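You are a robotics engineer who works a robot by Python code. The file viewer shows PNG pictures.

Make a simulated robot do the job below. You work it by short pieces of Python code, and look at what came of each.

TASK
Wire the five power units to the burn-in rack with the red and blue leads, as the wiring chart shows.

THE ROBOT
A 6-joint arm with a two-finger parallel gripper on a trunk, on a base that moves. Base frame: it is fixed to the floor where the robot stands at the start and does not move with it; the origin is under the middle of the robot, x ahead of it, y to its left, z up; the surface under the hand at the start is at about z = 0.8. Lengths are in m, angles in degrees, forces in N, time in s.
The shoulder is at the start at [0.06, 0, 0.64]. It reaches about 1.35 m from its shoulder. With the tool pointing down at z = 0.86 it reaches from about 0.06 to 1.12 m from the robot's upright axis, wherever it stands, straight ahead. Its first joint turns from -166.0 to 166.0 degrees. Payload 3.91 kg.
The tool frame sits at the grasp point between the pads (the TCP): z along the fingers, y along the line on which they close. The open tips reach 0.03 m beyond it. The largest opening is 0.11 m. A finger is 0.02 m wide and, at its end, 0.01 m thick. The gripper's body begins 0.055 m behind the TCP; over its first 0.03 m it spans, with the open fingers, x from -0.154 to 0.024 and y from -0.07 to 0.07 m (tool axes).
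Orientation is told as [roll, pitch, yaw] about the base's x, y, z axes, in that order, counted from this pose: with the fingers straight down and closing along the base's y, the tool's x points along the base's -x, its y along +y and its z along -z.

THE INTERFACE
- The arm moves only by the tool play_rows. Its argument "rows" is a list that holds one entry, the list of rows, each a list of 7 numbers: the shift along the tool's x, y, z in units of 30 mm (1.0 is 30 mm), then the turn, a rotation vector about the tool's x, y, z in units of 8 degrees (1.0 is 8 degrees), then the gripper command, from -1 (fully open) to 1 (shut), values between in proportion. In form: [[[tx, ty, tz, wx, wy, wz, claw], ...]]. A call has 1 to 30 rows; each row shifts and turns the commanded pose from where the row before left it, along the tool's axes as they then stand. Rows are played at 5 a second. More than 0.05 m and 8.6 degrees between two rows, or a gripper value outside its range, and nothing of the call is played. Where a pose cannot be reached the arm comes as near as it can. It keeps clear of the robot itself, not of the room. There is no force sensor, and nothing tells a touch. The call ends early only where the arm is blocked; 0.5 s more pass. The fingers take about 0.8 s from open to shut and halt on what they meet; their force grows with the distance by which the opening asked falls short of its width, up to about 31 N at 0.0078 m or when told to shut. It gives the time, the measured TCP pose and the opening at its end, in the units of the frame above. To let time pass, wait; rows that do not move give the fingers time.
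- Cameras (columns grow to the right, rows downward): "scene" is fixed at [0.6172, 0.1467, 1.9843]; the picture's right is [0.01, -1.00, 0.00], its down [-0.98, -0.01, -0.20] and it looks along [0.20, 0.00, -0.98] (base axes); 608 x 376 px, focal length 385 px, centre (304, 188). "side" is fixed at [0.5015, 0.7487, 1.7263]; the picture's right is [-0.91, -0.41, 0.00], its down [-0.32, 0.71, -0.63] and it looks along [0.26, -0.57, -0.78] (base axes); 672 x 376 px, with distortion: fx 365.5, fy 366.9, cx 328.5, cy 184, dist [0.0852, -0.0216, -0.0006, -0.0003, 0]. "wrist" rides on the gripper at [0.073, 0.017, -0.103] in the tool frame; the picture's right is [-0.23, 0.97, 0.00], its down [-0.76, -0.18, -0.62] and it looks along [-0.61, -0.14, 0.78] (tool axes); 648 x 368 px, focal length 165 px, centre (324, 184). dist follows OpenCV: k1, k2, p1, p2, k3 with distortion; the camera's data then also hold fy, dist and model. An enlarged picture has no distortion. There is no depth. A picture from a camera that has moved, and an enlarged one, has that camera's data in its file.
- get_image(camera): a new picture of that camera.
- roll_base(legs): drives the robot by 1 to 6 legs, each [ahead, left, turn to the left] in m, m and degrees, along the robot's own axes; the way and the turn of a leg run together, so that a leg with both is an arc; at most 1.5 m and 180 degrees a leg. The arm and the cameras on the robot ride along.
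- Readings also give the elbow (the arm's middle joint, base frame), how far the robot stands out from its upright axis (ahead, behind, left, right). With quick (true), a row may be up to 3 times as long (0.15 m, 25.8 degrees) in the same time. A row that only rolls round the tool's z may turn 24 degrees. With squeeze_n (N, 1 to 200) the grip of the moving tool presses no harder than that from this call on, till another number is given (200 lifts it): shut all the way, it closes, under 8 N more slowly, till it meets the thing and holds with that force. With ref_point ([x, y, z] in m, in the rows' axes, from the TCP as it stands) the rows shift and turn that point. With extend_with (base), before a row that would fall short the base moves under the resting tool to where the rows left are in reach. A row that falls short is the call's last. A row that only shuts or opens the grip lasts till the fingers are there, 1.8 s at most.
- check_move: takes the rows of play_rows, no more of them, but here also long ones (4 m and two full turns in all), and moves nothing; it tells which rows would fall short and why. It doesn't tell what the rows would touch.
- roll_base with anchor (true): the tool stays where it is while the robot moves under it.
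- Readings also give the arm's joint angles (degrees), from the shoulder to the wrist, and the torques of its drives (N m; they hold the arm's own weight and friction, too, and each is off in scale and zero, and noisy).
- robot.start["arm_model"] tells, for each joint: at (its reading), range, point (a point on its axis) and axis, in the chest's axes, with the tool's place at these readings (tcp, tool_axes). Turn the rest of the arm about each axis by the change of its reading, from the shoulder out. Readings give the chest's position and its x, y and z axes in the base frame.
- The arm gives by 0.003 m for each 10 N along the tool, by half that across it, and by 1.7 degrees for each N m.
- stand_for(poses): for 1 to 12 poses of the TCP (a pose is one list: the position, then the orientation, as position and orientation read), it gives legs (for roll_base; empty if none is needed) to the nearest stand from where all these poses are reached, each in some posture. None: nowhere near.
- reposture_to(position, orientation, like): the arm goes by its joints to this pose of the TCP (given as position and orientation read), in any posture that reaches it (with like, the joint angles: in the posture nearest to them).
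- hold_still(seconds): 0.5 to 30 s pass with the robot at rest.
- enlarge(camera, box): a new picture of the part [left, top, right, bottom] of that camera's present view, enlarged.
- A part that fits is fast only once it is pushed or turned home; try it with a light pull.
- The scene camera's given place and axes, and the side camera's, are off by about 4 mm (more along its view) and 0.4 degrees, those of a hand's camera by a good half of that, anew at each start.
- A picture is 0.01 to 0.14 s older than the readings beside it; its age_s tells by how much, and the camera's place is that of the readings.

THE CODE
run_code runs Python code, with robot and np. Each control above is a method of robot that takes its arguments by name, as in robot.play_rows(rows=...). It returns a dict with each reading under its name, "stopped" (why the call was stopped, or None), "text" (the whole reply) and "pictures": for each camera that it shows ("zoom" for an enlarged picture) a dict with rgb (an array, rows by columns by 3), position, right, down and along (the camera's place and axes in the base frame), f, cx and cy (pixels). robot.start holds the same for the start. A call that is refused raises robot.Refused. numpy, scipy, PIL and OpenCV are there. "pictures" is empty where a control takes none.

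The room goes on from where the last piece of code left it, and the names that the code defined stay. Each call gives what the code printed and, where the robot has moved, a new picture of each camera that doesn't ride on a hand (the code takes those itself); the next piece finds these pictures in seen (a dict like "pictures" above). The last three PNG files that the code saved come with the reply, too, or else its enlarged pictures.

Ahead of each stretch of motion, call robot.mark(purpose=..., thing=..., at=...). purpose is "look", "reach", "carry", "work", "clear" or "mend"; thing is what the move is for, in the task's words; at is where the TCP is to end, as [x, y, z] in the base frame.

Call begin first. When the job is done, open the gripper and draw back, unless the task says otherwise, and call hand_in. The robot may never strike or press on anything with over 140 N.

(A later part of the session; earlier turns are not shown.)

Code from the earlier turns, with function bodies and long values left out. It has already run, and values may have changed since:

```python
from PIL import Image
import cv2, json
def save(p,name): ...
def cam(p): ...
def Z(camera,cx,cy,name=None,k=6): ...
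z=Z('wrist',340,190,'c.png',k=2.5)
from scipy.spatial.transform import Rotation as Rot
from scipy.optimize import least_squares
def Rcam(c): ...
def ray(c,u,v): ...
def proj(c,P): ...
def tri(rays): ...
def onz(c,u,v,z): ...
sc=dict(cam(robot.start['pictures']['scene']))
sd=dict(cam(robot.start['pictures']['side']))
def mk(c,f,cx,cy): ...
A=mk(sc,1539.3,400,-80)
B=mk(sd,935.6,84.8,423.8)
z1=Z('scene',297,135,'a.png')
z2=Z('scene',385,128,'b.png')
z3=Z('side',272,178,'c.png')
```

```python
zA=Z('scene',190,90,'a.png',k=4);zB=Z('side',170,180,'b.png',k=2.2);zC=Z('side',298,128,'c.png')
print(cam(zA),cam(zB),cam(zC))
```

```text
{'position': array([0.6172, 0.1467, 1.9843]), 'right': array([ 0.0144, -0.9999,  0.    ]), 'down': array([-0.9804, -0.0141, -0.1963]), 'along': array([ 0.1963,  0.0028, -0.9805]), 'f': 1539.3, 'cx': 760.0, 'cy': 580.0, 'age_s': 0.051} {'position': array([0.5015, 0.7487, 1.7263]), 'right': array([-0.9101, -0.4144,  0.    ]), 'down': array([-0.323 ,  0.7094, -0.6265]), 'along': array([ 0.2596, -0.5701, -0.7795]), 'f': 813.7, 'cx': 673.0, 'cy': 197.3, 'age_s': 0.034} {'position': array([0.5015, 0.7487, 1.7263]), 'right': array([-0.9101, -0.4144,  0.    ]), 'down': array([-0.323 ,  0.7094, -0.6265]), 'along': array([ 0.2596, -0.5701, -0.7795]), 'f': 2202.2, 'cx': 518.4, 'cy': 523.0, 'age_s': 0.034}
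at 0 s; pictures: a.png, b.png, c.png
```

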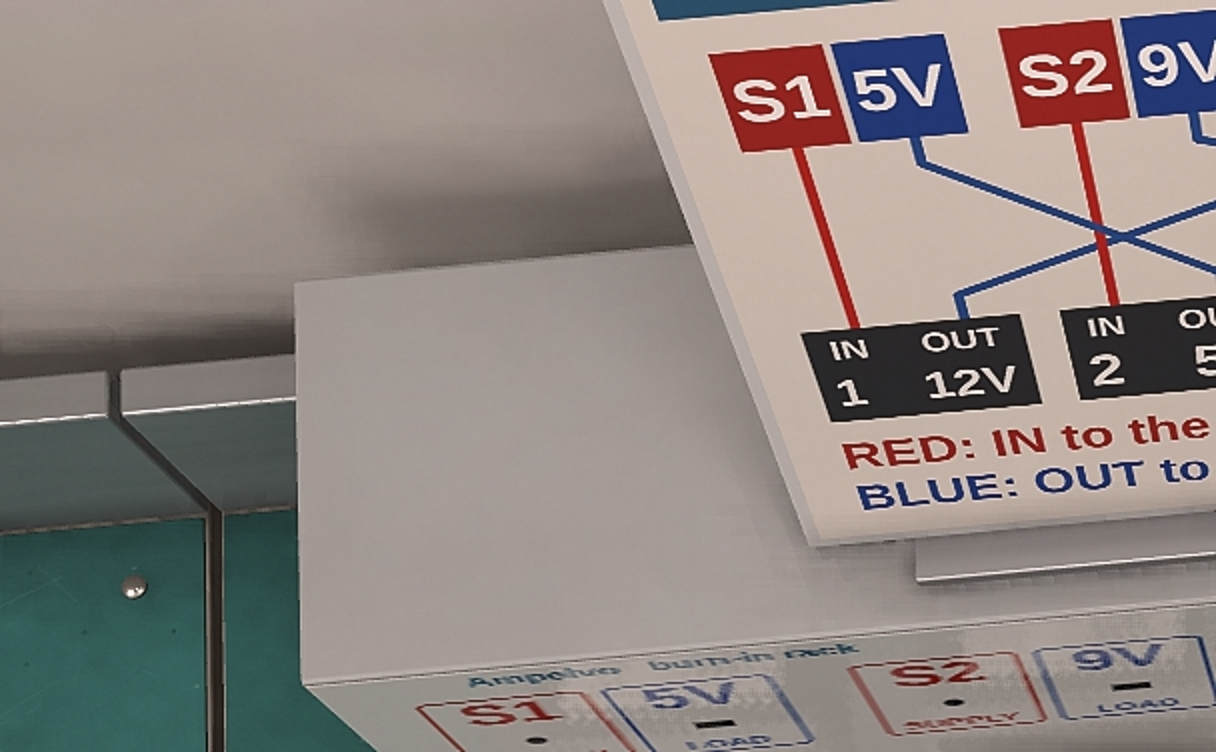

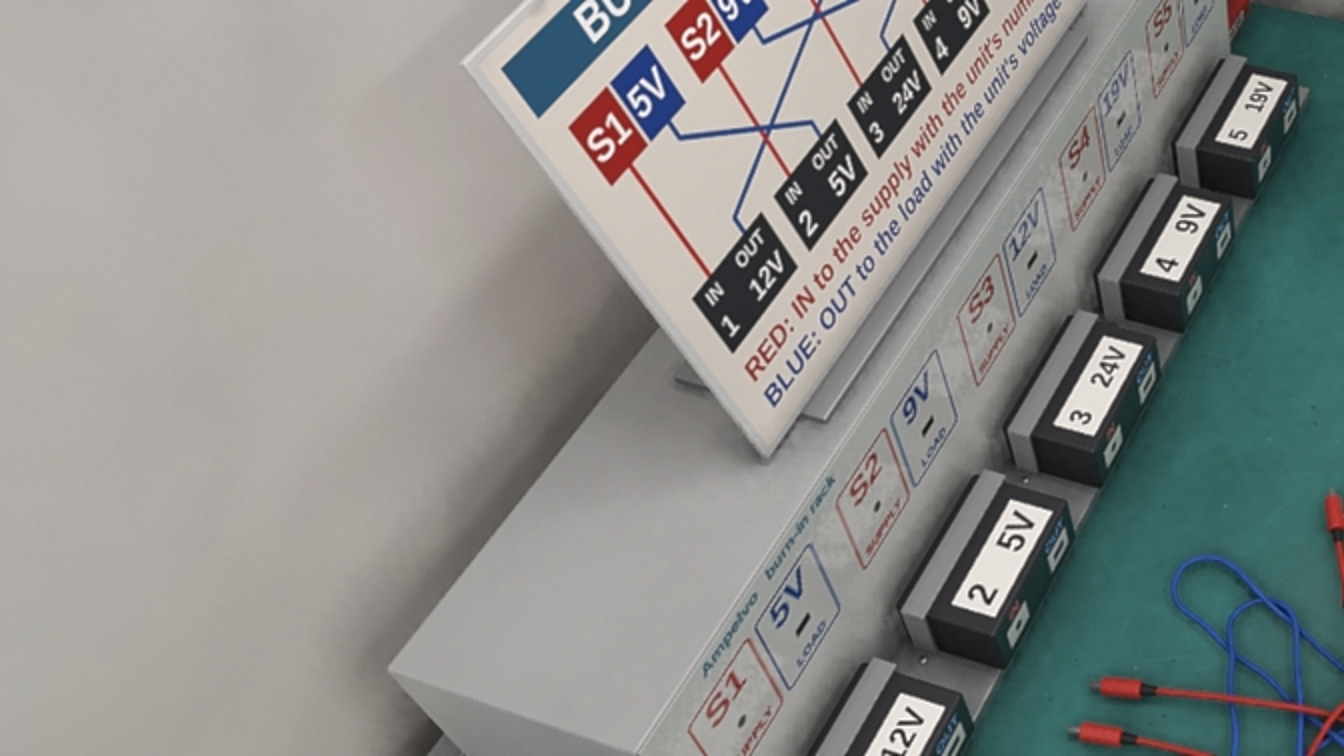

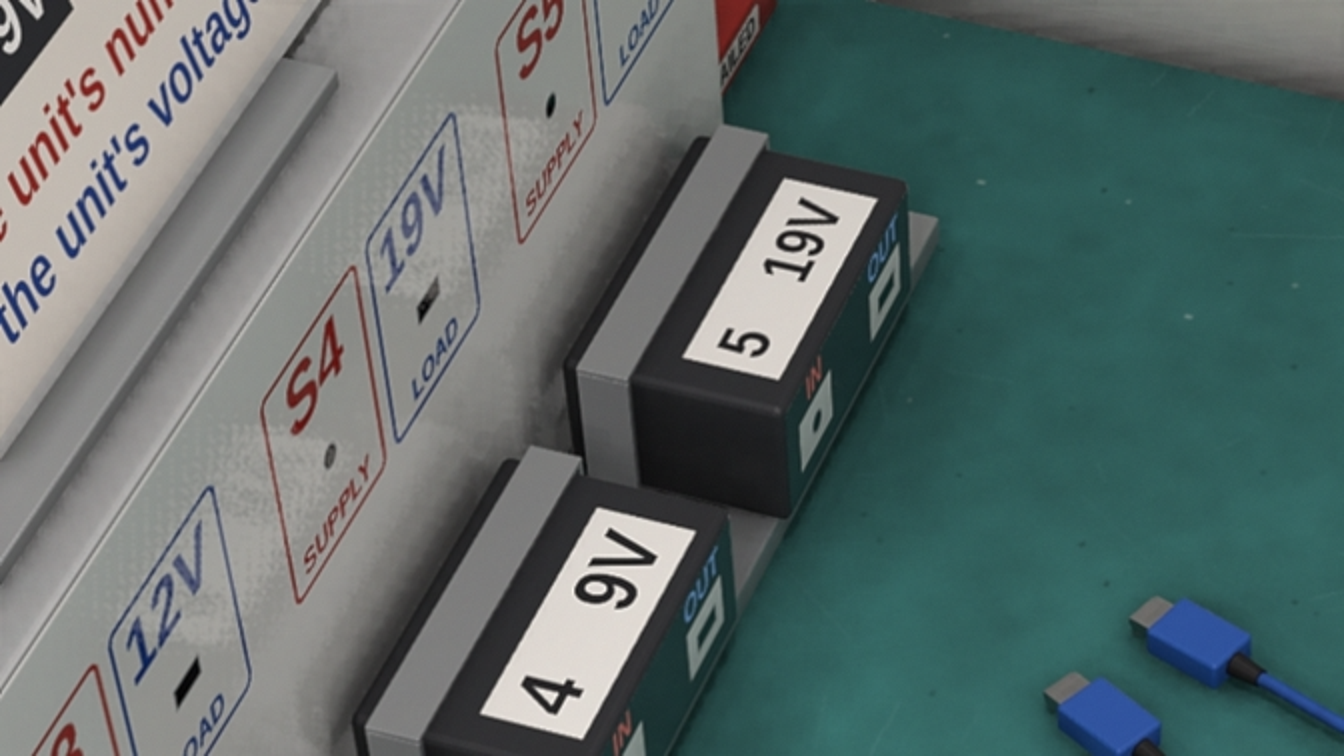

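```python
def T2(A,a,B,b): return tri([ray(A,a[0]/2,a[1]/2),ray(B,b[0]/2,b[1]/2)])
print('chart bl',T2(zA,(815,547),zB,(767,458)))
print('rack back top',T2(zA,(295,283),zB,(389,668)))
print('S1 box tl',T2(zA,(708,54),zB,(569,127)))
print('foot',T2(zA,(917,580),zB,(824,419)))
B=mk(sd,2219.8,984.8,-295.9)
print('rack top front',T2(zA,(302,684),B,(37,387)))
z1c,z2c=cam(z1),cam(z2)
print('S3',T2(z1,(466,269),z3,(382,266)));print('S4',T2(z1,(1087,212),zC,(330,455)));print('S5',T2(z2,(650,240),zC,(551,105)))
print('IN5',T2(z2,(617,656),zC,(816,423)));print('OUT5',T2(z2,(843,635),zC,(885,294)))
# tool-frame outline of the copper part: intersect side rays with planes y=const
B=mk(sd,935.6,84.8,423.8)
tcp=np.array(robot.start['position'])
def ony(c,u,v,y):
    o,d=ray(c,u,v); return o+d*(y-o[1])/d[1]
for n,p,y in [('cop low front near',(312,295),.028),('cop low back near',(392,340),.028),('cop top front near',(387,181),.028),('cop top far',(437,80),-.028),('lens',(313,255),0.),('tip',(643,688),.06),('cam',(1000,392),0.03),('cam',(1095,343),0.03),('box',(607,368),0.02),('box',(650,240),-0.02)]:
    print(n,ony(B,p[0]/2,p[1]/2,tcp[1]+y)-tcp)
A=mk(sc,1539.3,400,-80)
print(onz(A,635/2,28/2,1.35)-tcp,onz(A,495/2,68/2,1.33)-tcp,onz(A,775/2,68/2,1.33)-tcp)
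```

```text
chart bl (array([1.0212, 0.3913, 0.9984]), np.float64(0.0024888470681285677))
rack back top (array([1.1171, 0.578 , 0.9949]), np.float64(0.0028092480902029995))
S1 box tl (array([1.0764, 0.3757, 1.2104]), np.float64(0.0037190615582599193))
foot (array([1.0091, 0.3557, 0.9989]), np.float64(0.003053606764483749))
rack top front (array([0.9713, 0.563 , 0.9935]), np.float64(0.0027030335824568957))
S3 (array([1.0091, 0.2061, 0.9225]), np.float64(0.0034389418673554323))
S4 (array([1.0258, 0.0554, 0.9211]), np.float64(0.003991530247728429))
S5 (array([ 1.0423, -0.0957,  0.9199]), np.float64(0.004521164921486355))
IN5 (array([ 0.9685, -0.1072,  0.8159]), np.float64(0.004317525436587121))
OUT5 (array([ 0.9745, -0.1667,  0.8168]), np.float64(0.004632072807030334))
cop low front near [0.1422 0.028  0.0653]
cop low back near [0.1116 0.028  0.0558]
cop top front near [0.1192 0.028  0.1152]
cop top far [ 0.1224 -0.028   0.1209]
lens [0.1527 0.     0.0614]
tip [-0.0057  0.06   -0.0376]
cam [-0.0815  0.03    0.0965]
cam [-0.1006  0.03    0.1201]
box [0.0378 0.02   0.0615]
box [ 0.0391 -0.02    0.0865]
[ 0.1582 -0.0094  0.0768] [0.1519 0.0214 0.0568] [ 0.1528 -0.0384  0.0568]
at 0 s; pictures: none, as the robot has not moved
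```

```python
import time
from PIL import ImageDraw
R0=np.diag([-1.,1,-1])
def Rof(o): return Rot.from_euler('xyz',o,degrees=True).as_matrix()@R0
def oof(R): return Rot.from_matrix(R@R0).as_euler('xyz',degrees=True)
def proj_raw(name,P,c=None):
    c=c or {'scene':sc,'side':sd}[name]
    q=Rcam(c)@(np.array(P)-c['position']); x,y=q[:2]/q[2]
    if 'dist' in c:
        k=c['dist']; r2=x*x+y*y; s=1+k[0]*r2+k[1]*r2*r2; x,y=x*s,y*s
    return c['cx']+c['f']*x,c['cy']+c.get('fy',c['f'])*y
def rectify(z,O,ex,ey,w,h,res,c=None):
    c=c or z
    nx,ny=int(round(w/res)),int(round(h/res))
    X,Y=np.meshgrid((np.arange(nx)+.5)*res-w/2,(np.arange(ny)+.5)*res-h/2)
    P=np.array(O)+X.reshape(-1,1)*np.array(ex)+Y.reshape(-1,1)*np.array(ey)
    uv=proj(c,P).reshape(ny,nx,2).astype(np.float32)-.5
    im=cv2.remap(z['rgb'],uv[...,0],uv[...,1],cv2.INTER_CUBIC)
    H,W=z['rgb'].shape[:2]
    m=(uv[...,0]>=1)&(uv[...,0]<=W-2)&(uv[...,1]>=1)&(uv[...,1]<=H-2)
    return im,m
def tiles(name,boxes):
    return [robot.enlarge(camera=name,box=[float(x) for x in b])['pictures']['zoom'] for b in boxes]
def grid(l,t,nx,ny,w,h,ov=4): return [[l+i*(w-ov),t+j*(h-ov),l+i*(w-ov)+w,t+j*(h-ov)+h] for i in range(nx) for j in range(ny)]
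TS0=tiles('scene',grid(160,100,3,3,102,63))
TD0=tiles('side',grid(190,100,2,4,112,63))
def mosaic(T,O,w,h,res,fix=lambda z:z):
    out=None
    for z in T:
        im,m=rectify(z,O,[0,-1,0],[-1,0,0],w,h,res,fix(z))
        if out is None: out=np.zeros_like(im)
        out[m]=im[m]
    return out
def gridlines(im,O,w,h,res,step=.05):
    I=Image.fromarray(im); d=ImageDraw.Draw(I,'RGBA')
    for y in np.arange(np.ceil((O[1]-w/2)/step)*step,O[1]+w/2,step):
        u=(O[1]+w/2-y)/res; d.line([u,0,u,im.shape[0]],fill=(255,255,255,45)); d.text((u+2,2),'%.2f'%y,fill=(255,255,0,255))
    for x in np.arange(np.ceil((O[0]-h/2)/step)*step,O[0]+h/2,step):
        v=(O[0]+h/2-x)/res; d.line([0,v,im.shape[1],v],fill=(255,255,255,45)); d.text((2,v+2),'%.2f'%x,fill=(255,255,0,255))
    return I
O=[.78,.13,.795]
gridlines(mosaic(TS0,O,.96,.48,.0006),O,.96,.48,.0006).save('a.png')
gridlines(mosaic(TD0,O,.96,.48,.0006),O,.96,.48,.0006).save('b.png')
```

```text
at 0 s; pictures: a.png, b.png
```

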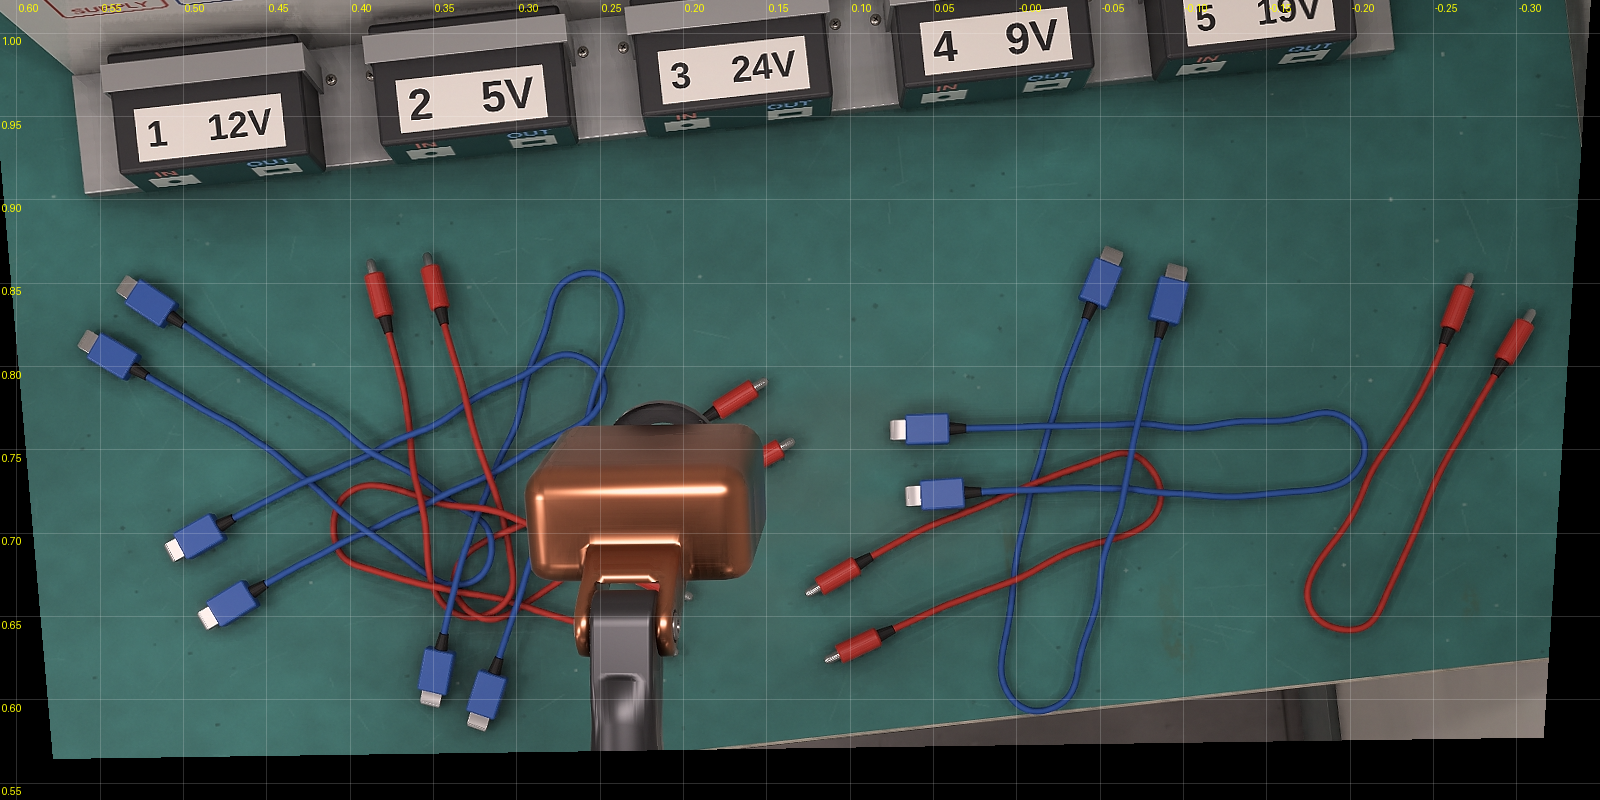

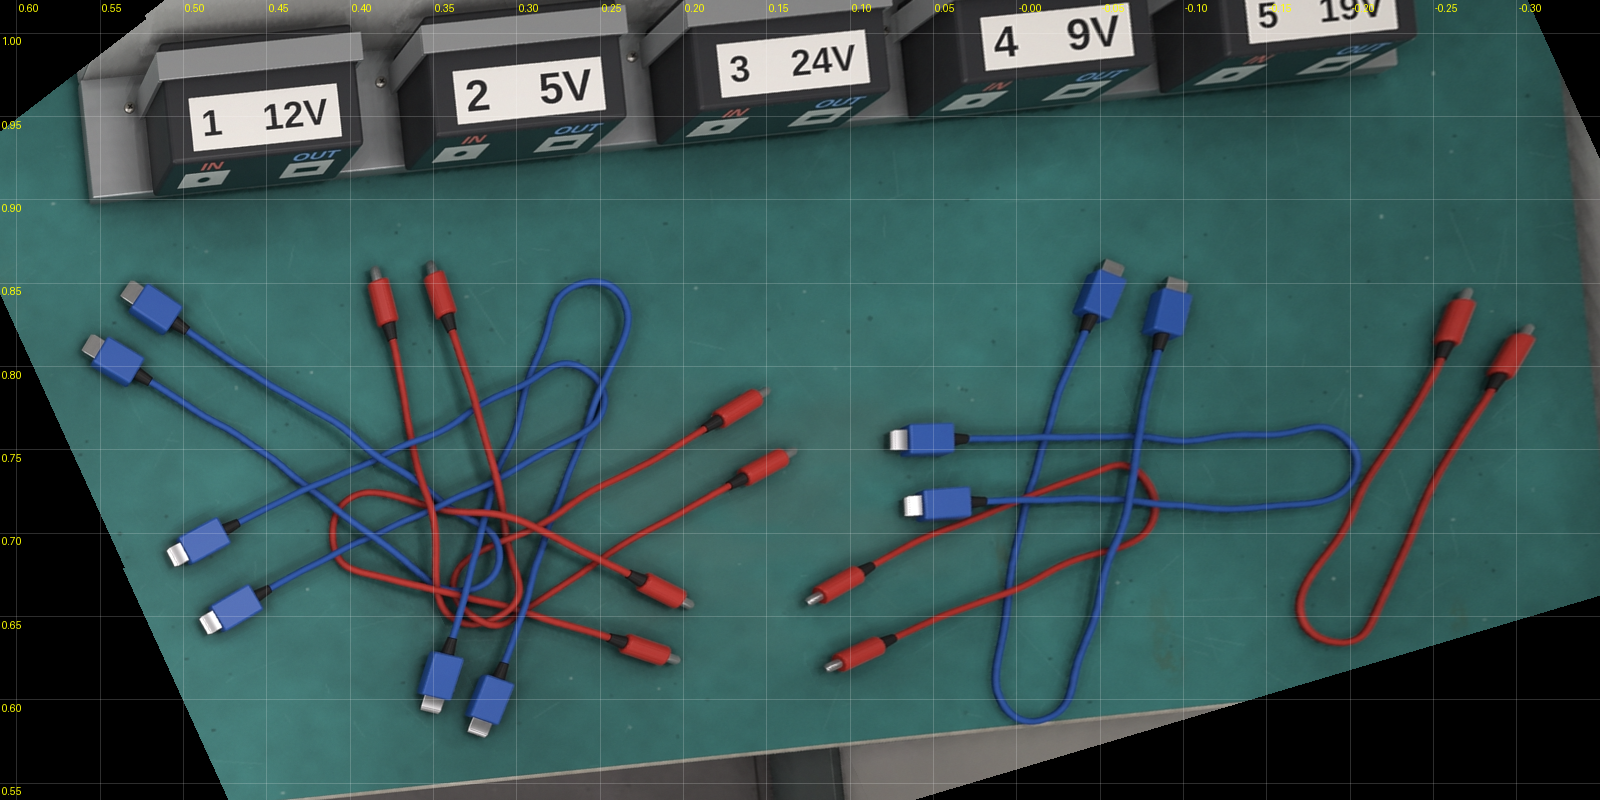

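```python
from scipy.ndimage import map_coordinates, gaussian_filter, gaussian_filter1d
CAL={'scene':np.zeros(6),'side':np.zeros(6),'wrist':np.zeros(6)}
def corr(c,d):
    R=Rcam(c); R2=(R.T@Rot.from_rotvec(d[3:]).as_matrix()).T
    return dict(position=np.array(c['position'])+R.T@d[:3],right=R2[0],down=R2[1],along=R2[2],f=c['f'],cx=c['cx'],cy=c['cy'])
def C(z): return corr(z,CAL[z['name']])
WRAW=dict(f=165.1,cx=324.,cy=184.)
def zoomP(name,P,k=6,wc=None):
    if name=='wrist':
        c=corr(wc,CAL['wrist']); c.update(WRAW); u,v=proj(c,np.array(P))
    else:
        c=dict({'scene':sc,'side':sd}[name]); c2=corr(c,CAL[name]); c.update(c2); u,v=proj_raw(name,P,c)
    z=Z(name,u,v,k=k); z['name']=name; return z
def lum(z):
    if 'lum' not in z: z['lum']=z['rgb'].astype(float).mean(2)
    return z['lum']
def samp(im,uv): return map_coordinates(im,[uv[...,1]-.5,uv[...,0]-.5],order=1,mode='nearest')
def edge_pts(im,a,b,n=12,sr=6,pol=0,marg=.12,sig=.8):
    a,b=np.array(a),np.array(b); t=(b-a)/np.linalg.norm(b-a); nn=np.array([-t[1],t[0]])
    s=np.arange(-sr,sr+.01,.25); out=[]
    for f in np.linspace(marg,1-marg,n):
        p=a+(b-a)*f
        pr=np.mean([samp(im,p+k*t+s[:,None]*nn) for k in(-1,0,1)],0)
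        g=gaussian_filter1d(pr,sig*4,order=1); g=np.abs(g) if pol==0 else g*pol
        i=np.argmax(g)
        if 0<i<len(s)-1:
            d=(g[i-1]-g[i+1])/(2*(g[i-1]-2*g[i]+g[i+1])-1e-12); out.append(np.r_[p+(s[i]+d*.25)*nn,g[i]*4])
    return np.array(out)
def fitline(p):
    p=p[:,:2]; w=np.ones(len(p))
    for _ in range(6):
        m=(p*w[:,None]).sum(0)/w.sum(); _,_,Vt=np.linalg.svd((p-m)*np.sqrt(w)[:,None]); n=Vt[1]; r=(p-m)@n; w=1/(1+(r/.4)**2)
    return np.r_[n,-n@m]
def quad(im,q,sr=5):
    q=np.array(q,float)
    area=sum(q[i-1,0]*q[i,1]-q[i,0]*q[i-1,1] for i in range(4))
    for s in (sr,2.5):
        L=[fitline(edge_pts(im,q[i],q[(i+1)%4],sr=s,pol=np.sign(area))) for i in range(4)]
        q=np.array([(lambda h:h[:2]/h[2])(np.cross(L[i-1],L[i])) for i in range(4)])
    return q
yaw0=np.radians(6.2); EX=np.array([np.cos(yaw0),np.sin(yaw0),0]);EY=np.array([-np.sin(yaw0),np.cos(yaw0),0]);EZ=np.array([0,0,1.])
wc0=cam(robot.start['pictures']['wrist'])
OBS=[]
def label_obs(z,i,Pc):
    c=C(z); im=lum(z); uv=proj(c,Pc)
    thr=0.75*np.percentile(im,99.7)
    n,lab,st,ce=cv2.connectedComponentsWithStats((im>thr).astype(np.uint8))
    k=min([j for j in range(1,n) if st[j,4]>400],key=lambda j:np.linalg.norm(ce[j]-uv))
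    pts=np.argwhere(lab==k)[:,::-1]+.5
    exp=proj(c,np.array([Pc+sx*.015*EX+sy*.042*EY for sx,sy in[(1,1),(1,-1),(-1,-1),(-1,1)]]))
    exp+=pts.min(0)/2+pts.max(0)/2-(exp.min(0)+exp.max(0))/2
    q=quad(im,exp,sr=4)
    return q,exp
LC=[np.array([.9268,.4682,.847])-EY*.151*i for i in range(5)]
for i in range(5):
    for name in('scene','side','wrist'):
        if name=='wrist' and i==0: continue
        z=zoomP(name,LC[i],wc=wc0); q,e=label_obs(z,i,LC[i]); print(i,name,np.abs(q-e).max().round(1),end='; ')
        for j in range(4): OBS.append((f'lab{i}_{j}',{k:v for k,v in z.items() if k not in('rgb','lum')},q[j],.25))
    print()
TW0=[zoomP('wrist',P,wc=wc0) for P in([.72,.36,.795],[.72,.05,.795],[.75,-.2,.795])]
for z in TS0: z['name']='scene'
for z in TD0: z['name']='side'
gridlines(mosaic(TW0,O,.96,.48,.0006),O,.96,.48,.0006).save('a.png')
```

```text
0 scene 1.0; 0 side 0.9; 
1 scene 1.3; 1 side 1.2; 1 wrist 2.0; 
2 scene 1.0; 2 side 0.8; 2 wrist 1.7; 
3 scene 1.0; 3 side 1.1; 3 wrist 1.7; 
4 scene 1.2; 4 side 1.0; 4 wrist 1.7;
at 0 s; pictures: a.png
```

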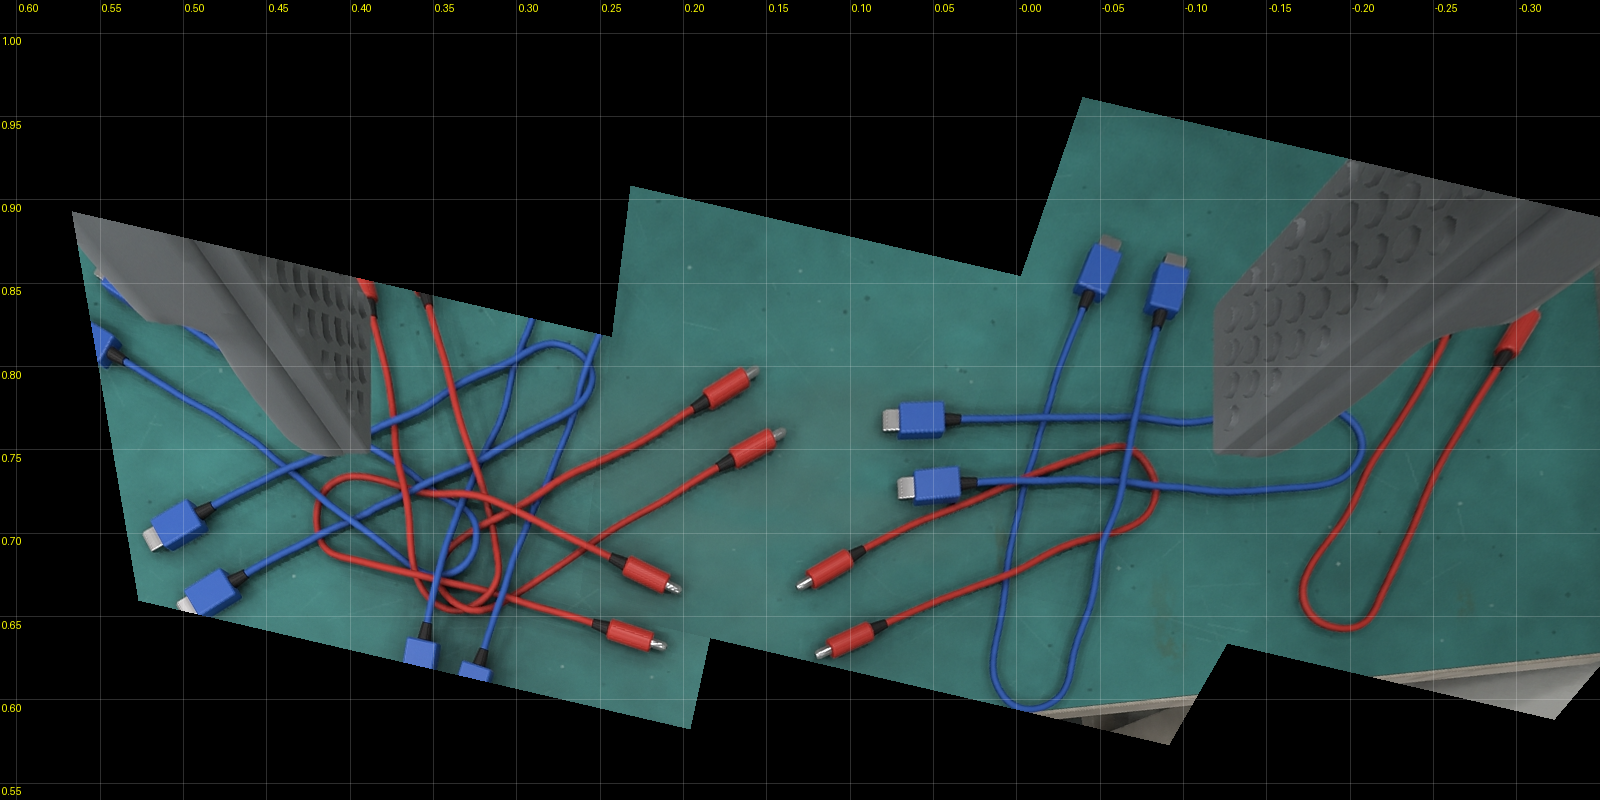

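```python
def strip(z): return {k:v for k,v in z.items() if k not in('rgb','lum')}
def speck(z,P,rad=.006,sgn=1,res=.0002):
    c=C(z); im,m=rectify(z,P,[0,-1,0],[-1,0,0],rad*2+.008,rad*2+.008,res,c)
    if not m.all(): return None
    g=im.astype(float).mean(2); g=sgn*(gaussian_filter(g,3.5)-gaussian_filter(g,12))
    n=g.shape[0]; yy,xx=np.mgrid[:n,:n]; r=np.hypot(xx+.5-n/2,yy+.5-n/2)*res
    g2=np.where(r<rad,g,-99); iy,ix=np.unravel_index(np.argmax(g2),g.shape); pk=g[iy,ix]
    w=np.clip(g-pk*.4,0,None)*(np.hypot(xx-ix,yy-iy)<12)
    x=((w*xx).sum()/w.sum()+.5-n/2)*res; y=((w*yy).sum()/w.sum()+.5-n/2)*res
    Q=np.array(P)+np.array([-y,-x,0]); return proj(c,Q),pk,Q
def m2w(u,v,z=.795): return np.array([.78+.24-v*.0006,.13+.48-u*.0006,z])
SP={'a':[(697,277),(699,285),(687,263)],'b':[(1378,208),(1381,216),None],'c':[(554,655),(554,660),(540,651)],'d':[(689,597),(688,604),(676,593)],'e':[(286,443),(284,447),None],'f':[(1233,660),(1228,665),(1233,659)],'g':[(268,291),(266,295),None],'h':[(1297,398),(1293,405),None]}
for k,l in SP.items():
    for name,p in zip(('scene','side','wrist'),l):
        if p is None: continue
        z=zoomP(name,m2w(*p),wc=wc0); s=speck(z,m2w(*p),rad=.003)
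        print(k,name,s[1].round(1),s[2],end=' | ')
        if s[1]>3: OBS.append(('t_'+k,strip(z),s[0],.4))
    print()
def vid(c): return tuple(np.round(np.r_[c['position'],c['along']],5))
def BA(OBS,verbose=True,sv=(.0003,np.radians(.08))):
    from scipy.sparse import lil_matrix
    by={}
    for o in OBS: by.setdefault(o[0],[]).append(o)
    by={k:v for k,v in by.items() if len({vid(o[1]) for o in v})>=2}
    names=sorted(by); obs=[o for k in names for o in by[k]]
    views=sorted({vid(o[1]) for o in obs if o[1]['name']=='wrist'})
    cn=['scene','side','wrist']
    P0=np.array([tri([ray(corr(o[1],CAL[o[1]['name']]),*o[2]) for o in by[k]])[0] for k in names])
    ci=np.array([cn.index(o[1]['name']) for o in obs]); pi=np.array([names.index(o[0]) for o in obs])
    vi=np.array([views.index(vid(o[1])) if o[1]['name']=='wrist' else -1 for o in obs])
    Rs=np.array([Rcam(o[1]) for o in obs]); ps=np.array([o[1]['position'] for o in obs]); fs=np.array([[o[1]['f'],o[1]['cx'],o[1]['cy']] for o in obs]); uv=np.array([o[2] for o in obs]); sg=np.array([o[3] for o in obs])
    nv=len(views); sig=np.r_[[.003,.003,.006]+[.005]*3,[.003,.003,.006]+[.005]*3,[.002,.002,.003]+[.003]*3,([sv[0]]*3+[sv[1]]*3)*nv]
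    tp=[i for i,k in enumerate(names) if k.startswith('t_')]; lp=[i for i,k in enumerate(names) if k.startswith('lab')]
    def res(x,raw=False):
        d=x[:len(sig)]*sig; P=P0+x[len(sig):].reshape(-1,3)*.001
        D=d[:18].reshape(3,6)[ci]+np.r_[d[18:].reshape(-1,6),np.zeros((1,6))][vi]
        q=np.einsum('nij,nj->ni',Rs,P[pi]-ps)-D[:,:3]; q=Rot.from_rotvec(D[:,3:]).inv().apply(q)
        e=fs[:,1:]+fs[:,:1]*q[:,:2]/q[:,2:]-uv
        if raw: return e,P,d
        e=e/sg[:,None]; e=e/(1+(e/2.5)**2)**.25
        return np.r_[e.ravel(),x[:len(sig)],(P[tp,2]-P[tp,2].mean())/.0002,(P[lp,2]-P[lp,2].mean())/.0002]
    x0=np.r_[np.r_[CAL['scene'],CAL['side'],CAL['wrist'],np.zeros(6*nv)]/sig,np.zeros(P0.size)]
    s=least_squares(res,x0,method='lm',max_nfev=20000)
    e,P,d=res(s.x,True); cov=np.linalg.inv(s.jac.T@s.jac); sdv=np.sqrt(np.diag(cov))
    for i,n in enumerate(cn):
        CAL[n]=d[6*i:6*i+6]
        if verbose: print(n,(CAL[n][:3]*1e3).round(2),np.degrees(CAL[n][3:]).round(3),'rms',np.sqrt((e[ci==i]**2).mean()).round(2),'sd',((sdv[:18]*sig[:18])[6*i:6*i+3]*1e3).round(2))
    global VIEWD; VIEWD={v:d[18+6*i:24+6*i] for i,v in enumerate(views)}
    return dict(zip(names,P)),[(o[0],o[1]['name'],x.round(1)) for o,x in zip(obs,e) if np.abs(x).max()>4*o[3]]
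PTS,bad=BA(OBS); print(bad)
for k,v in PTS.items(): print(k,v)
```

```text
a scene 18.8 [0.854  0.1901 0.795 ] | a side 18.3 [0.8471 0.1924 0.795 ] | a wrist 22.1 [0.8595 0.1962 0.795 ] | 
b scene 1.0 [ 0.8942 -0.2154  0.795 ] | b side 22.0 [ 0.8898 -0.2187  0.795 ] | 
c scene 0.6 [0.6252 0.2744 0.795 ] | c side 0.5 [0.6206 0.2777 0.795 ] | c wrist 0.7 [0.6281 0.2829 0.795 ] | 
d scene 43.4 [0.6618 0.1974 0.795 ] | d side 33.0 [0.6578 0.1988 0.795 ] | d wrist 56.1 [0.667  0.2058 0.795 ] | 
e scene 3.2 [0.7521 0.4393 0.795 ] | e side 2.2 [0.7494 0.4417 0.795 ] | 
f scene 0.3 [ 0.6282 -0.1308  0.795 ] | f side 1.2 [ 0.6228 -0.1255  0.795 ] | f wrist 0.4 [ 0.6254 -0.1271  0.795 ] | 
g scene 0.2 [0.8454 0.4534 0.795 ] | g side 0.2 [0.8442 0.4473 0.795 ] | 
h scene 1.1 [ 0.7841 -0.1679  0.795 ] | h side 0.7 [ 0.7749 -0.1672  0.795 ] | 
scene [-1.32  2.55 -0.16] [ 0.146 -0.246  0.323] rms 0.41 sd [2.1  2.58 3.87]
side [ 0.24 -0.65 -5.72] [ 0.213 -0.352  0.185] rms 0.17 sd [2.33 2.25 3.88]
wrist [-0.37  0.81  2.82] [ 0.073  0.026 -0.05 ] rms 0.37 sd [1.68 1.78 2.37]
[('t_d', 'scene', array([ 0. , -2.6])), ('t_d', 'wrist', array([-1.8, -0.7]))]
lab0_0 [0.9383 0.5153 0.8603]
lab0_1 [0.947  0.4317 0.8604]
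lab0_2 [0.917  0.4286 0.8603]
lab0_3 [0.9084 0.5122 0.8602]
lab1_0 [0.9539 0.3664 0.8604]
lab1_1 [0.9626 0.2828 0.8604]
lab1_2 [0.9326 0.2797 0.8602]
lab1_3 [0.9239 0.3633 0.8603]
lab2_0 [0.9694 0.2175 0.8604]
lab2_1 [0.978  0.1339 0.8604]
lab2_2 [0.948  0.1308 0.8603]
lab2_3 [0.9393 0.2144 0.8602]
lab3_0 [0.9848 0.0687 0.8603]
lab3_1 [ 0.9935 -0.0149  0.8604]
lab3_2 [ 0.9635 -0.018   0.8602]
lab3_3 [0.9549 0.0656 0.8601]
lab4_0 [ 1.0004 -0.0801  0.8603]
lab4_1 [ 1.0089 -0.1637  0.8604]
lab4_2 [ 0.9789 -0.1668  0.8603]
lab4_3 [ 0.9702 -0.0832  0.8602]
t_a [0.8525 0.1964 0.8058]
t_d [0.6633 0.2043 0.8062]
at 0 s; pictures: 077_zoom.png, 078_zoom.png, 079_zoom.png
```

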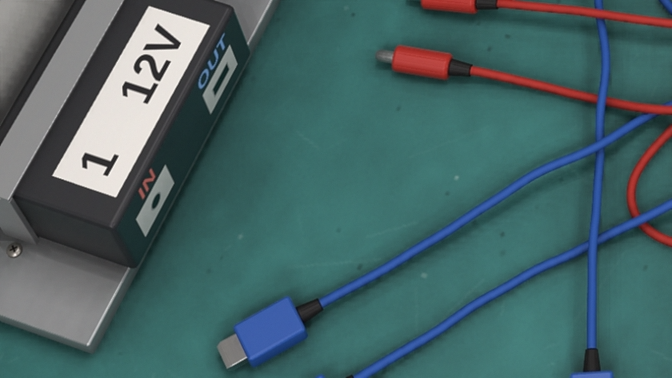

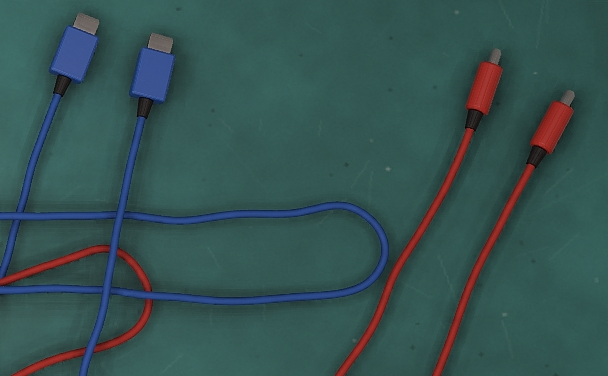

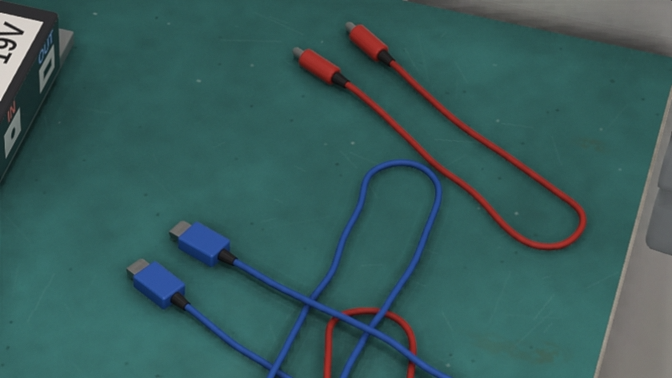

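```python
OBS=[o for o in OBS if not(o[0]=='t_d' and o[1]['name']=='scene')]
PTS,bad=BA(OBS); ZT=np.mean([v[2] for k,v in PTS.items() if k.startswith('t_')]); print(ZT,bad)
AM=robot.start['arm_model']; CH=np.array(robot.start['chest position']); CA=np.array(robot.start['chest axes'])
JI=[0,1,3,4,5,6]
def FK(q):
    T=np.eye(4); pts=[]
    for j,i in enumerate(JI):
        a=np.array(AM['axis'][i]);a=a/np.linalg.norm(a); p=np.array(AM['point'][i])
        pts.append(T[:3,:3]@p+T[:3,3])
        M=np.eye(4); M[:3,:3]=Rot.from_rotvec(a*np.radians(q[j]-AM['at'][i])).as_matrix(); M[:3,3]=p-M[:3,:3]@p; T=T@M
    p=T[:3,:3]@AM['tcp']+T[:3,3]; R=T[:3,:3]@np.array(AM['tool_axes']).T
    return CH+CA.T@p,CA.T@R,CH+np.array(pts)@CA
def IK(p,R,q0):
    f=lambda q:(lambda a:np.r_[(a[0]-p)*5,Rot.from_matrix(a[1]@R.T).as_rotvec()])(FK(q))
    s=least_squares(f,q0,method='lm'); return s.x,np.abs(s.fun).max()
q0=np.array(robot.start['joint angles'])[JI]; print(FK(q0)[0],oof(FK(q0)[1]))
for P in([.75,.3,.83],[.75,-.05,.83],[.62,.3,.83]):
    q=q0; print(P)
    for t in np.linspace(0,1,8): q,_=IK(np.array(P)*t+tcp*(1-t),Rof([0,-45*t,0]),q)
    for sgn in(1,-1):
        qq=q
        for y in range(0,181,10):
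            R=Rof([0,-45,y*sgn]); qq,e=IK(np.array(P)-R[:,2]*.024,R,qq)
            if y%60==0: print(y*sgn,qq.round(0),round(e,4))
z=zoomP('scene',[.73,-.03,.81]); Image.fromarray(z['rgb']).resize((1216,752),Image.BICUBIC).save('a.png')
z=zoomP('side',[.73,-.03,.81]); Image.fromarray(z['rgb']).resize((1344,756),Image.BICUBIC).save('b.png')
z=zoomP('scene',[.8,-.3,.81],k=2.5); gridlines(mosaic([z],[.8,-.25,ZT],.6,.5,.0006,C),[.8,-.25,ZT],.6,.5,.0006).save('c.png')
```

```text
scene [-2.1   1.53 -0.58] [ 0.043 -0.146  0.308] rms 0.12 sd [2.09 2.59 3.89]
side [ 0.9   0.33 -4.  ] [ 0.299 -0.317  0.181] rms 0.16 sd [2.35 2.29 3.89]
wrist [-0.8   1.01  2.36] [ 0.115 -0.042 -0.071] rms 0.41 sd [1.68 1.79 2.38]
0.8060020998516992 [('t_d', 'wrist', array([-2.3, -0.1]))]
[0.5416 0.1901 1.2752] [-0.0137 -0.2137 -0.0395]
[0.75, 0.3, 0.83]
0 [-30.   6. 114. -49.  28.  67.] 0.0
60 [-15.   8. 111.  54.  39. -82.] 0.0
120 [ -12.   22.   91.   42.   85. -119.] 0.0
180 [ -19.   34.   73.   15.  116. -159.] 0.0
0 [-30.   6. 114. -49.  28.  67.] 0.0
-60 [-36.  19.  96. -46.  76. 112.] 0.0
-120 [-30.  32.  76. -22. 111. 149.] 0.0
-180 [-19.  34.  73.  15. 116. 201.] 0.0
[0.75, -0.05, 0.83]
0 [  5.  -1. 122.  15.  15. -18.] 0.0
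60 [  17.    9.  110.   52.   61. -104.] 0.0
120 [  14.   23.   91.   31.  100. -138.] 0.0
180 [   3.   29.   82.   -3.  115. -183.] 0.0
0 [  5.  -1. 122.  15.  15. -18.] 0.0
-60 [ -8.   7. 113. -54.  55.  99.] 0.0
-120 [ -7.  21.  93. -35.  95. 133.] 0.0
-180 [  3.  29.  82.  -3. 115. 177.] 0.0
[0.62, 0.3, 0.83]
0 [-37.  -4. 125. -54.  32.  77.] 0.0
60 [-18.  -3. 124.  55.  35. -81.] 0.0
120 [ -14.   11.  108.   44.   80. -121.] 0.0
180 [ -23.   22.   92.   17.  108. -158.] 0.0
0 [-37.  -4. 125. -54.  32.  77.] 0.0
-60 [-43.  10. 109. -45.  78. 119.] 0.0
-120 [-34.  22.  93. -19. 107. 156.] 0.0
-180 [-23.  22.  92.  17. 108. 202.] 0.0
at 0 s; pictures: a.png, b.png, c.png
```

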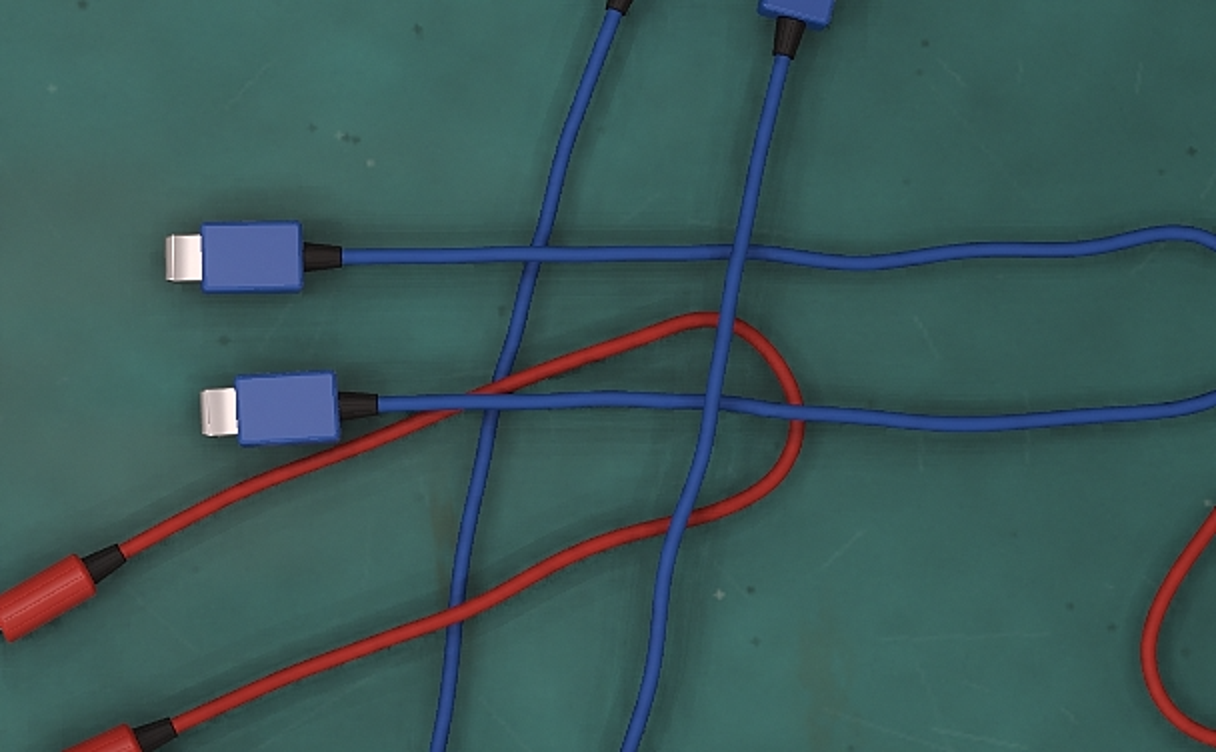

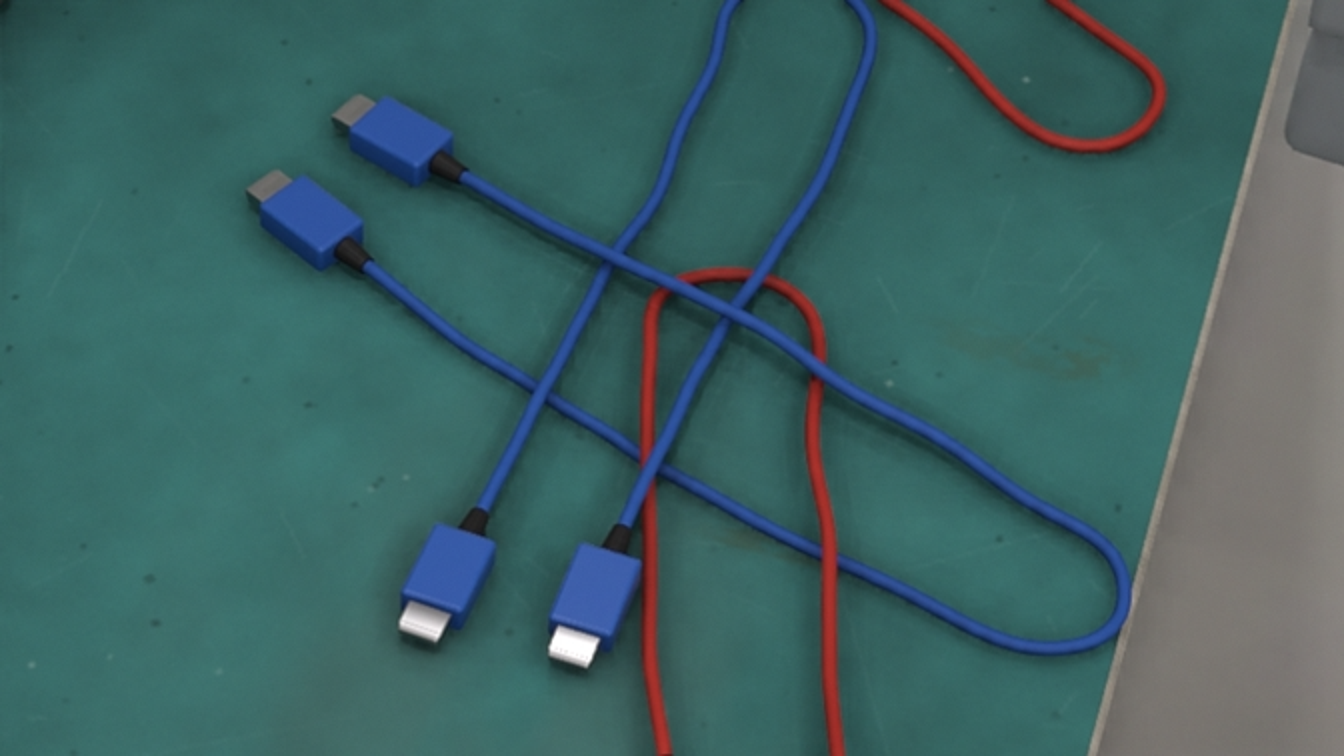

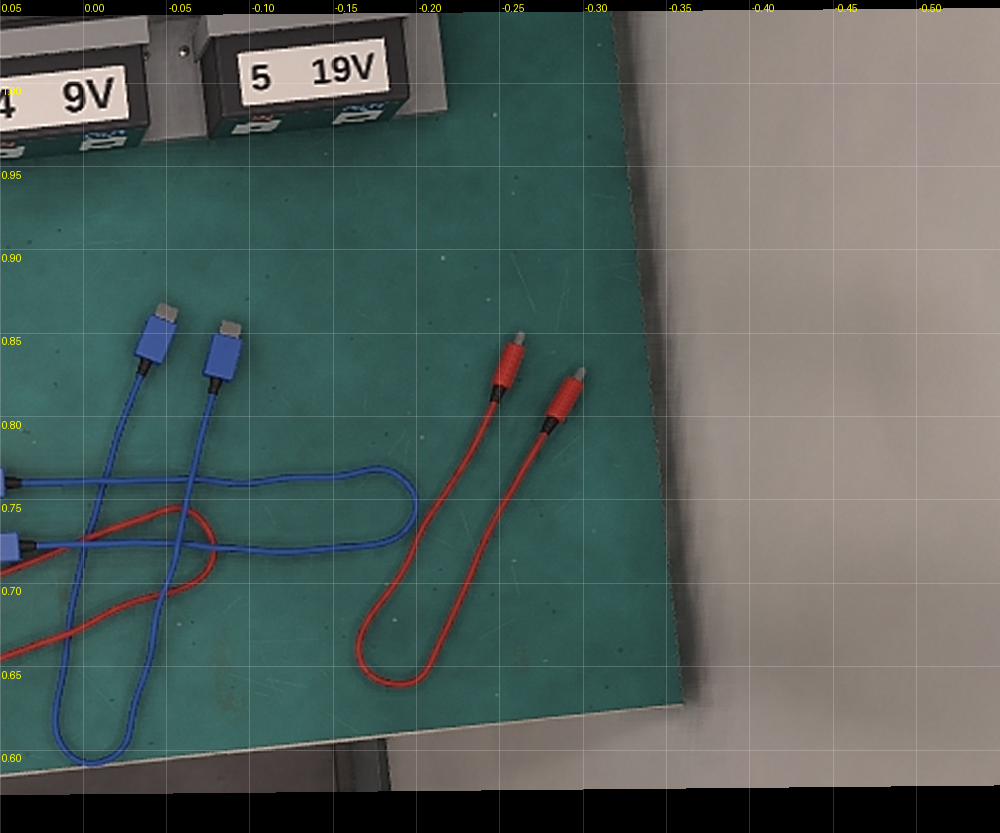

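```python
from scipy.spatial import ConvexHull
DIM={'b':[.026,.018,.010],'r':[.024,.011,.011]}
def plugR(x): return Rot.from_euler('ZYX',x[3:6]).as_matrix()   # yaw,pitch,roll
def body_pts(kind,dim=None):
    L,W,H=DIM[kind] if dim is None else dim
    if kind=='b':
        e=.0006; P=[]
        for x,sx in((0,-1),(-L,1)):
            for sy in(-1,1):
                for sz in(-1,1):
                    P+=[[x,sy*(W/2-e),sz*(H/2-e)],[x+sx*e,sy*W/2,sz*(H/2-e)],[x+sx*e,sy*(W/2-e),sz*H/2]]
        return np.array(P)
    a=np.linspace(0,2*np.pi,32,endpoint=False); e=.0006
    return np.concatenate([np.c_[np.full(32,x),r*np.cos(a),r*np.sin(a)] for x,r in((0,W/2-e),(-e,W/2),(-L+e,W/2),(-L,W/2-e))])
def chan(z,kind):
    k='ch'+kind
    if k not in z:
        a=z['rgb'].astype(float)+6
        z[k]=(a[...,0]-a[...,1]) if kind=='r' else (a[...,2]-a[...,1])
    return z[k]
def strip(z): return {k:v for k,v in z.items() if k not in('rgb','lum','chr','chb')}
def sil_meas(z,kind,x,dim,sr,valid=None,step=3):
    c=C(z); B=body_pts(kind,dim); W=B@plugR(x).T+x[:3]; uv=proj(c,W); h=ConvexHull(uv).vertices
    im=chan(z,kind); out=[]; H,Wd=im.shape
    L=(DIM[kind] if dim is None else dim)[0]
    bo=proj(c,np.array([[-L,0,0],[-L-.011,0,0]])@plugR(x).T+x[:3]); pxm=c['f']/np.linalg.norm(x[:3]-c['position'])
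    s=np.arange(-sr,sr+.01,.25); carry=0
    for i,j in zip(h,np.roll(h,-1)):
        a,b=uv[i],uv[j]; l=np.linalg.norm(b-a)
        if l<1e-6: continue
        t=(b-a)/l; n=np.array([t[1],-t[0]]); d=carry
        while d<l:
            f=d/l; p=a+(b-a)*f; d+=step
            tt=np.clip((p-bo[0])@(bo[1]-bo[0])/max(((bo[1]-bo[0])**2).sum(),1e-9),0,1)
            if np.linalg.norm(p-bo[0]-tt*(bo[1]-bo[0]))<.0037*pxm: continue
            if not(sr<p[0]<Wd-sr and sr<p[1]<H-sr): continue
            Bp=B[i]*(1-f)+B[j]*f
            if valid is not None and not valid(z,plugR(x)@Bp+x[:3],Bp): continue
            pr=np.mean([samp(im,p+k*t+s[:,None]*n) for k in(-1,0,1)],0); g=-gaussian_filter1d(pr,3,order=1,mode='nearest')*4
            pk=[m for m in range(1,len(s)-1) if g[m]>=g[m-1] and g[m]>g[m+1] and g[m]>max(4,.45*g.max())]
            if not pk: continue
            m=pk[-1]; dd=(g[m-1]-g[m+1])/(2*(g[m-1]-2*g[m]+g[m+1])-1e-12)
            out.append((i,j,f,n,p+(s[m]+dd*.25)*n))
        carry=d-l
    return out
def fit_plug(Zs,kind,x0,free=(0,1,2,3,4,5),fitdim=False,prior=None,srs=(8,5,3,2.5),valid=None,step=3):
    x=np.array(x0,float); dim=np.array(DIM[kind]); free=[i for i in free if not(kind=='r' and i==5)]
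    sc_=np.array([.001]*3+[.02]*3)
    for sr in srs:
        M=[sil_meas(z,kind,x,dim,sr,valid,step) for z in Zs]; cs=[C(z) for z in Zs]
        A=[(c,np.array([m[0] for m in mm]),np.array([m[1] for m in mm]),np.array([m[2] for m in mm])[:,None],np.array([m[3] for m in mm]),np.array([m[4] for m in mm])) for c,mm in zip(cs,M) if len(mm)]
        def un(v):
            y=x.copy(); y[free]+=v[:len(free)]*sc_[free]; d=dim+(v[len(free):]*.001 if fitdim else 0); return y,d
        def res(v,raw=False):
            y,d=un(v); B=body_pts(kind,d); r=[]
            for c,i,j,f,n,q in A: r.append(((proj(c,(B[i]*(1-f)+B[j]*f)@plugR(y).T+y[:3])-q)*n).sum(1))
            r=np.concatenate(r)
            if raw: return r
            pr=[] if prior is None else (y-prior[0])/prior[1]
            return np.r_[r,pr,v*.01]
        s=least_squares(res,np.zeros(len(free)+3*fitdim),loss='cauchy',f_scale=max(.6,sr/4)); r=res(s.x,True); x,dim=un(s.x)
    return x,dim,np.median(np.abs(r)),len(r),M
def show_plug(Zs,kind,x,name,M=None,size=420,pad=.03):
    ims=[]
    for k,z in enumerate(Zs):
        c=C(z); uv=proj(c,body_pts(kind)@plugR(x).T+x[:3]); h=ConvexHull(uv).vertices; m=uv.mean(0); r=pad*c['f']/np.linalg.norm(x[:3]-c['position']); s=size/(2*r)
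        I=Image.fromarray(z['rgb']).transform((size,size),Image.EXTENT,(m[0]-r,m[1]-r,m[0]+r,m[1]+r),Image.BICUBIC); d=ImageDraw.Draw(I)
        d.line([tuple((uv[i]-m+r)*s) for i in list(h)+[h[0]]],fill=(255,255,0),width=1)
        if M:
            for mm in M[k]: p=(mm[4]-m+r)*s; d.point(tuple(p),fill=(255,255,255))
        ims.append(np.array(I))
    im=np.concatenate(ims,1)
    if name: Image.fromarray(im).save(name)
    return im
def blob_init(z,kind,P,yaw,rad=.022):
    res=.0004; P=np.array([P[0],P[1],ZT+.006 if len(P)<3 else P[2]]); im,m=rectify(z,P,[0,-1,0],[-1,0,0],.09,.09,res,C(z))
    a=im.astype(float); g=(a[...,0]-a[...,1]) if kind=='r' else (a[...,2]-a[...,1])
    mk_=cv2.morphologyEx((g>28).astype(np.uint8),cv2.MORPH_OPEN,cv2.getStructuringElement(cv2.MORPH_ELLIPSE,(21,21)))
    n,lab,st,ce=cv2.connectedComponentsWithStats(mk_); c0=np.array(im.shape[:2])/2
    k=min(range(1,n),key=lambda j:np.linalg.norm(ce[j]-c0)); d=(ce[k]+.5-c0)*res
    ctr=P+np.array([-d[1],-d[0],0]); y=np.radians(yaw)
    return np.r_[ctr+DIM[kind][0]/2*np.array([np.cos(y),np.sin(y),0]),y,0,0]
ims=[]
for kind,P,yaw in[('b',(.85,-.045),-20),('b',(.762,.057),90),('b',(.70,.495),118),('r',(.835,-.258),-20),('r',(.675,.11),120),('r',(.635,.10),115)]:
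    Zs=[zoomP(n,[*P,ZT+.005],wc=wc0) for n in('scene','side','wrist')]
    if P[1]<-.2: Zs=Zs[:2]
    x0=blob_init(Zs[0],kind,P,yaw); x,d,e,n,M=fit_plug(Zs,kind,x0,fitdim=True)
    print(kind,x[:3],np.degrees(x[3:]).round(1),(d*1e3).round(2),e,n); ims.append(show_plug(Zs[:2],kind,x,None,M,size=300))
Image.fromarray(np.concatenate([np.concatenate(ims[:3],0),np.concatenate(ims[3:],0)],1)).save('a.png')
```

```text
b [ 0.857  -0.0474  0.8097] [-22.2  -0.5   0.3] [25.21 17.27  9.86] 0.1993184720694446 133
b [0.7585 0.0729 0.8139] [92.8 -6.4 -5.5] [25.16 18.24  6.21] 0.30168048893751487 138
b [0.6924 0.5026 0.81  ] [117.7   4.2   0.6] [25.33 17.33  9.82] 0.21968314823891222 170
r [ 0.8412 -0.258   0.8106] [-20.7  -1.2   0. ] [25.42 11.41 11.  ] 0.056759875883731305 78
r [0.6667 0.1248 0.8095] [120.    1.7   0. ] [25.51 11.37 11.  ] 0.3344133944352481 120
r [0.6266 0.1134 0.8094] [114.8   1.3   0. ] [25.56 11.45 11.  ] 0.2744655663528245 121
at 0 s; pictures: a.png
```

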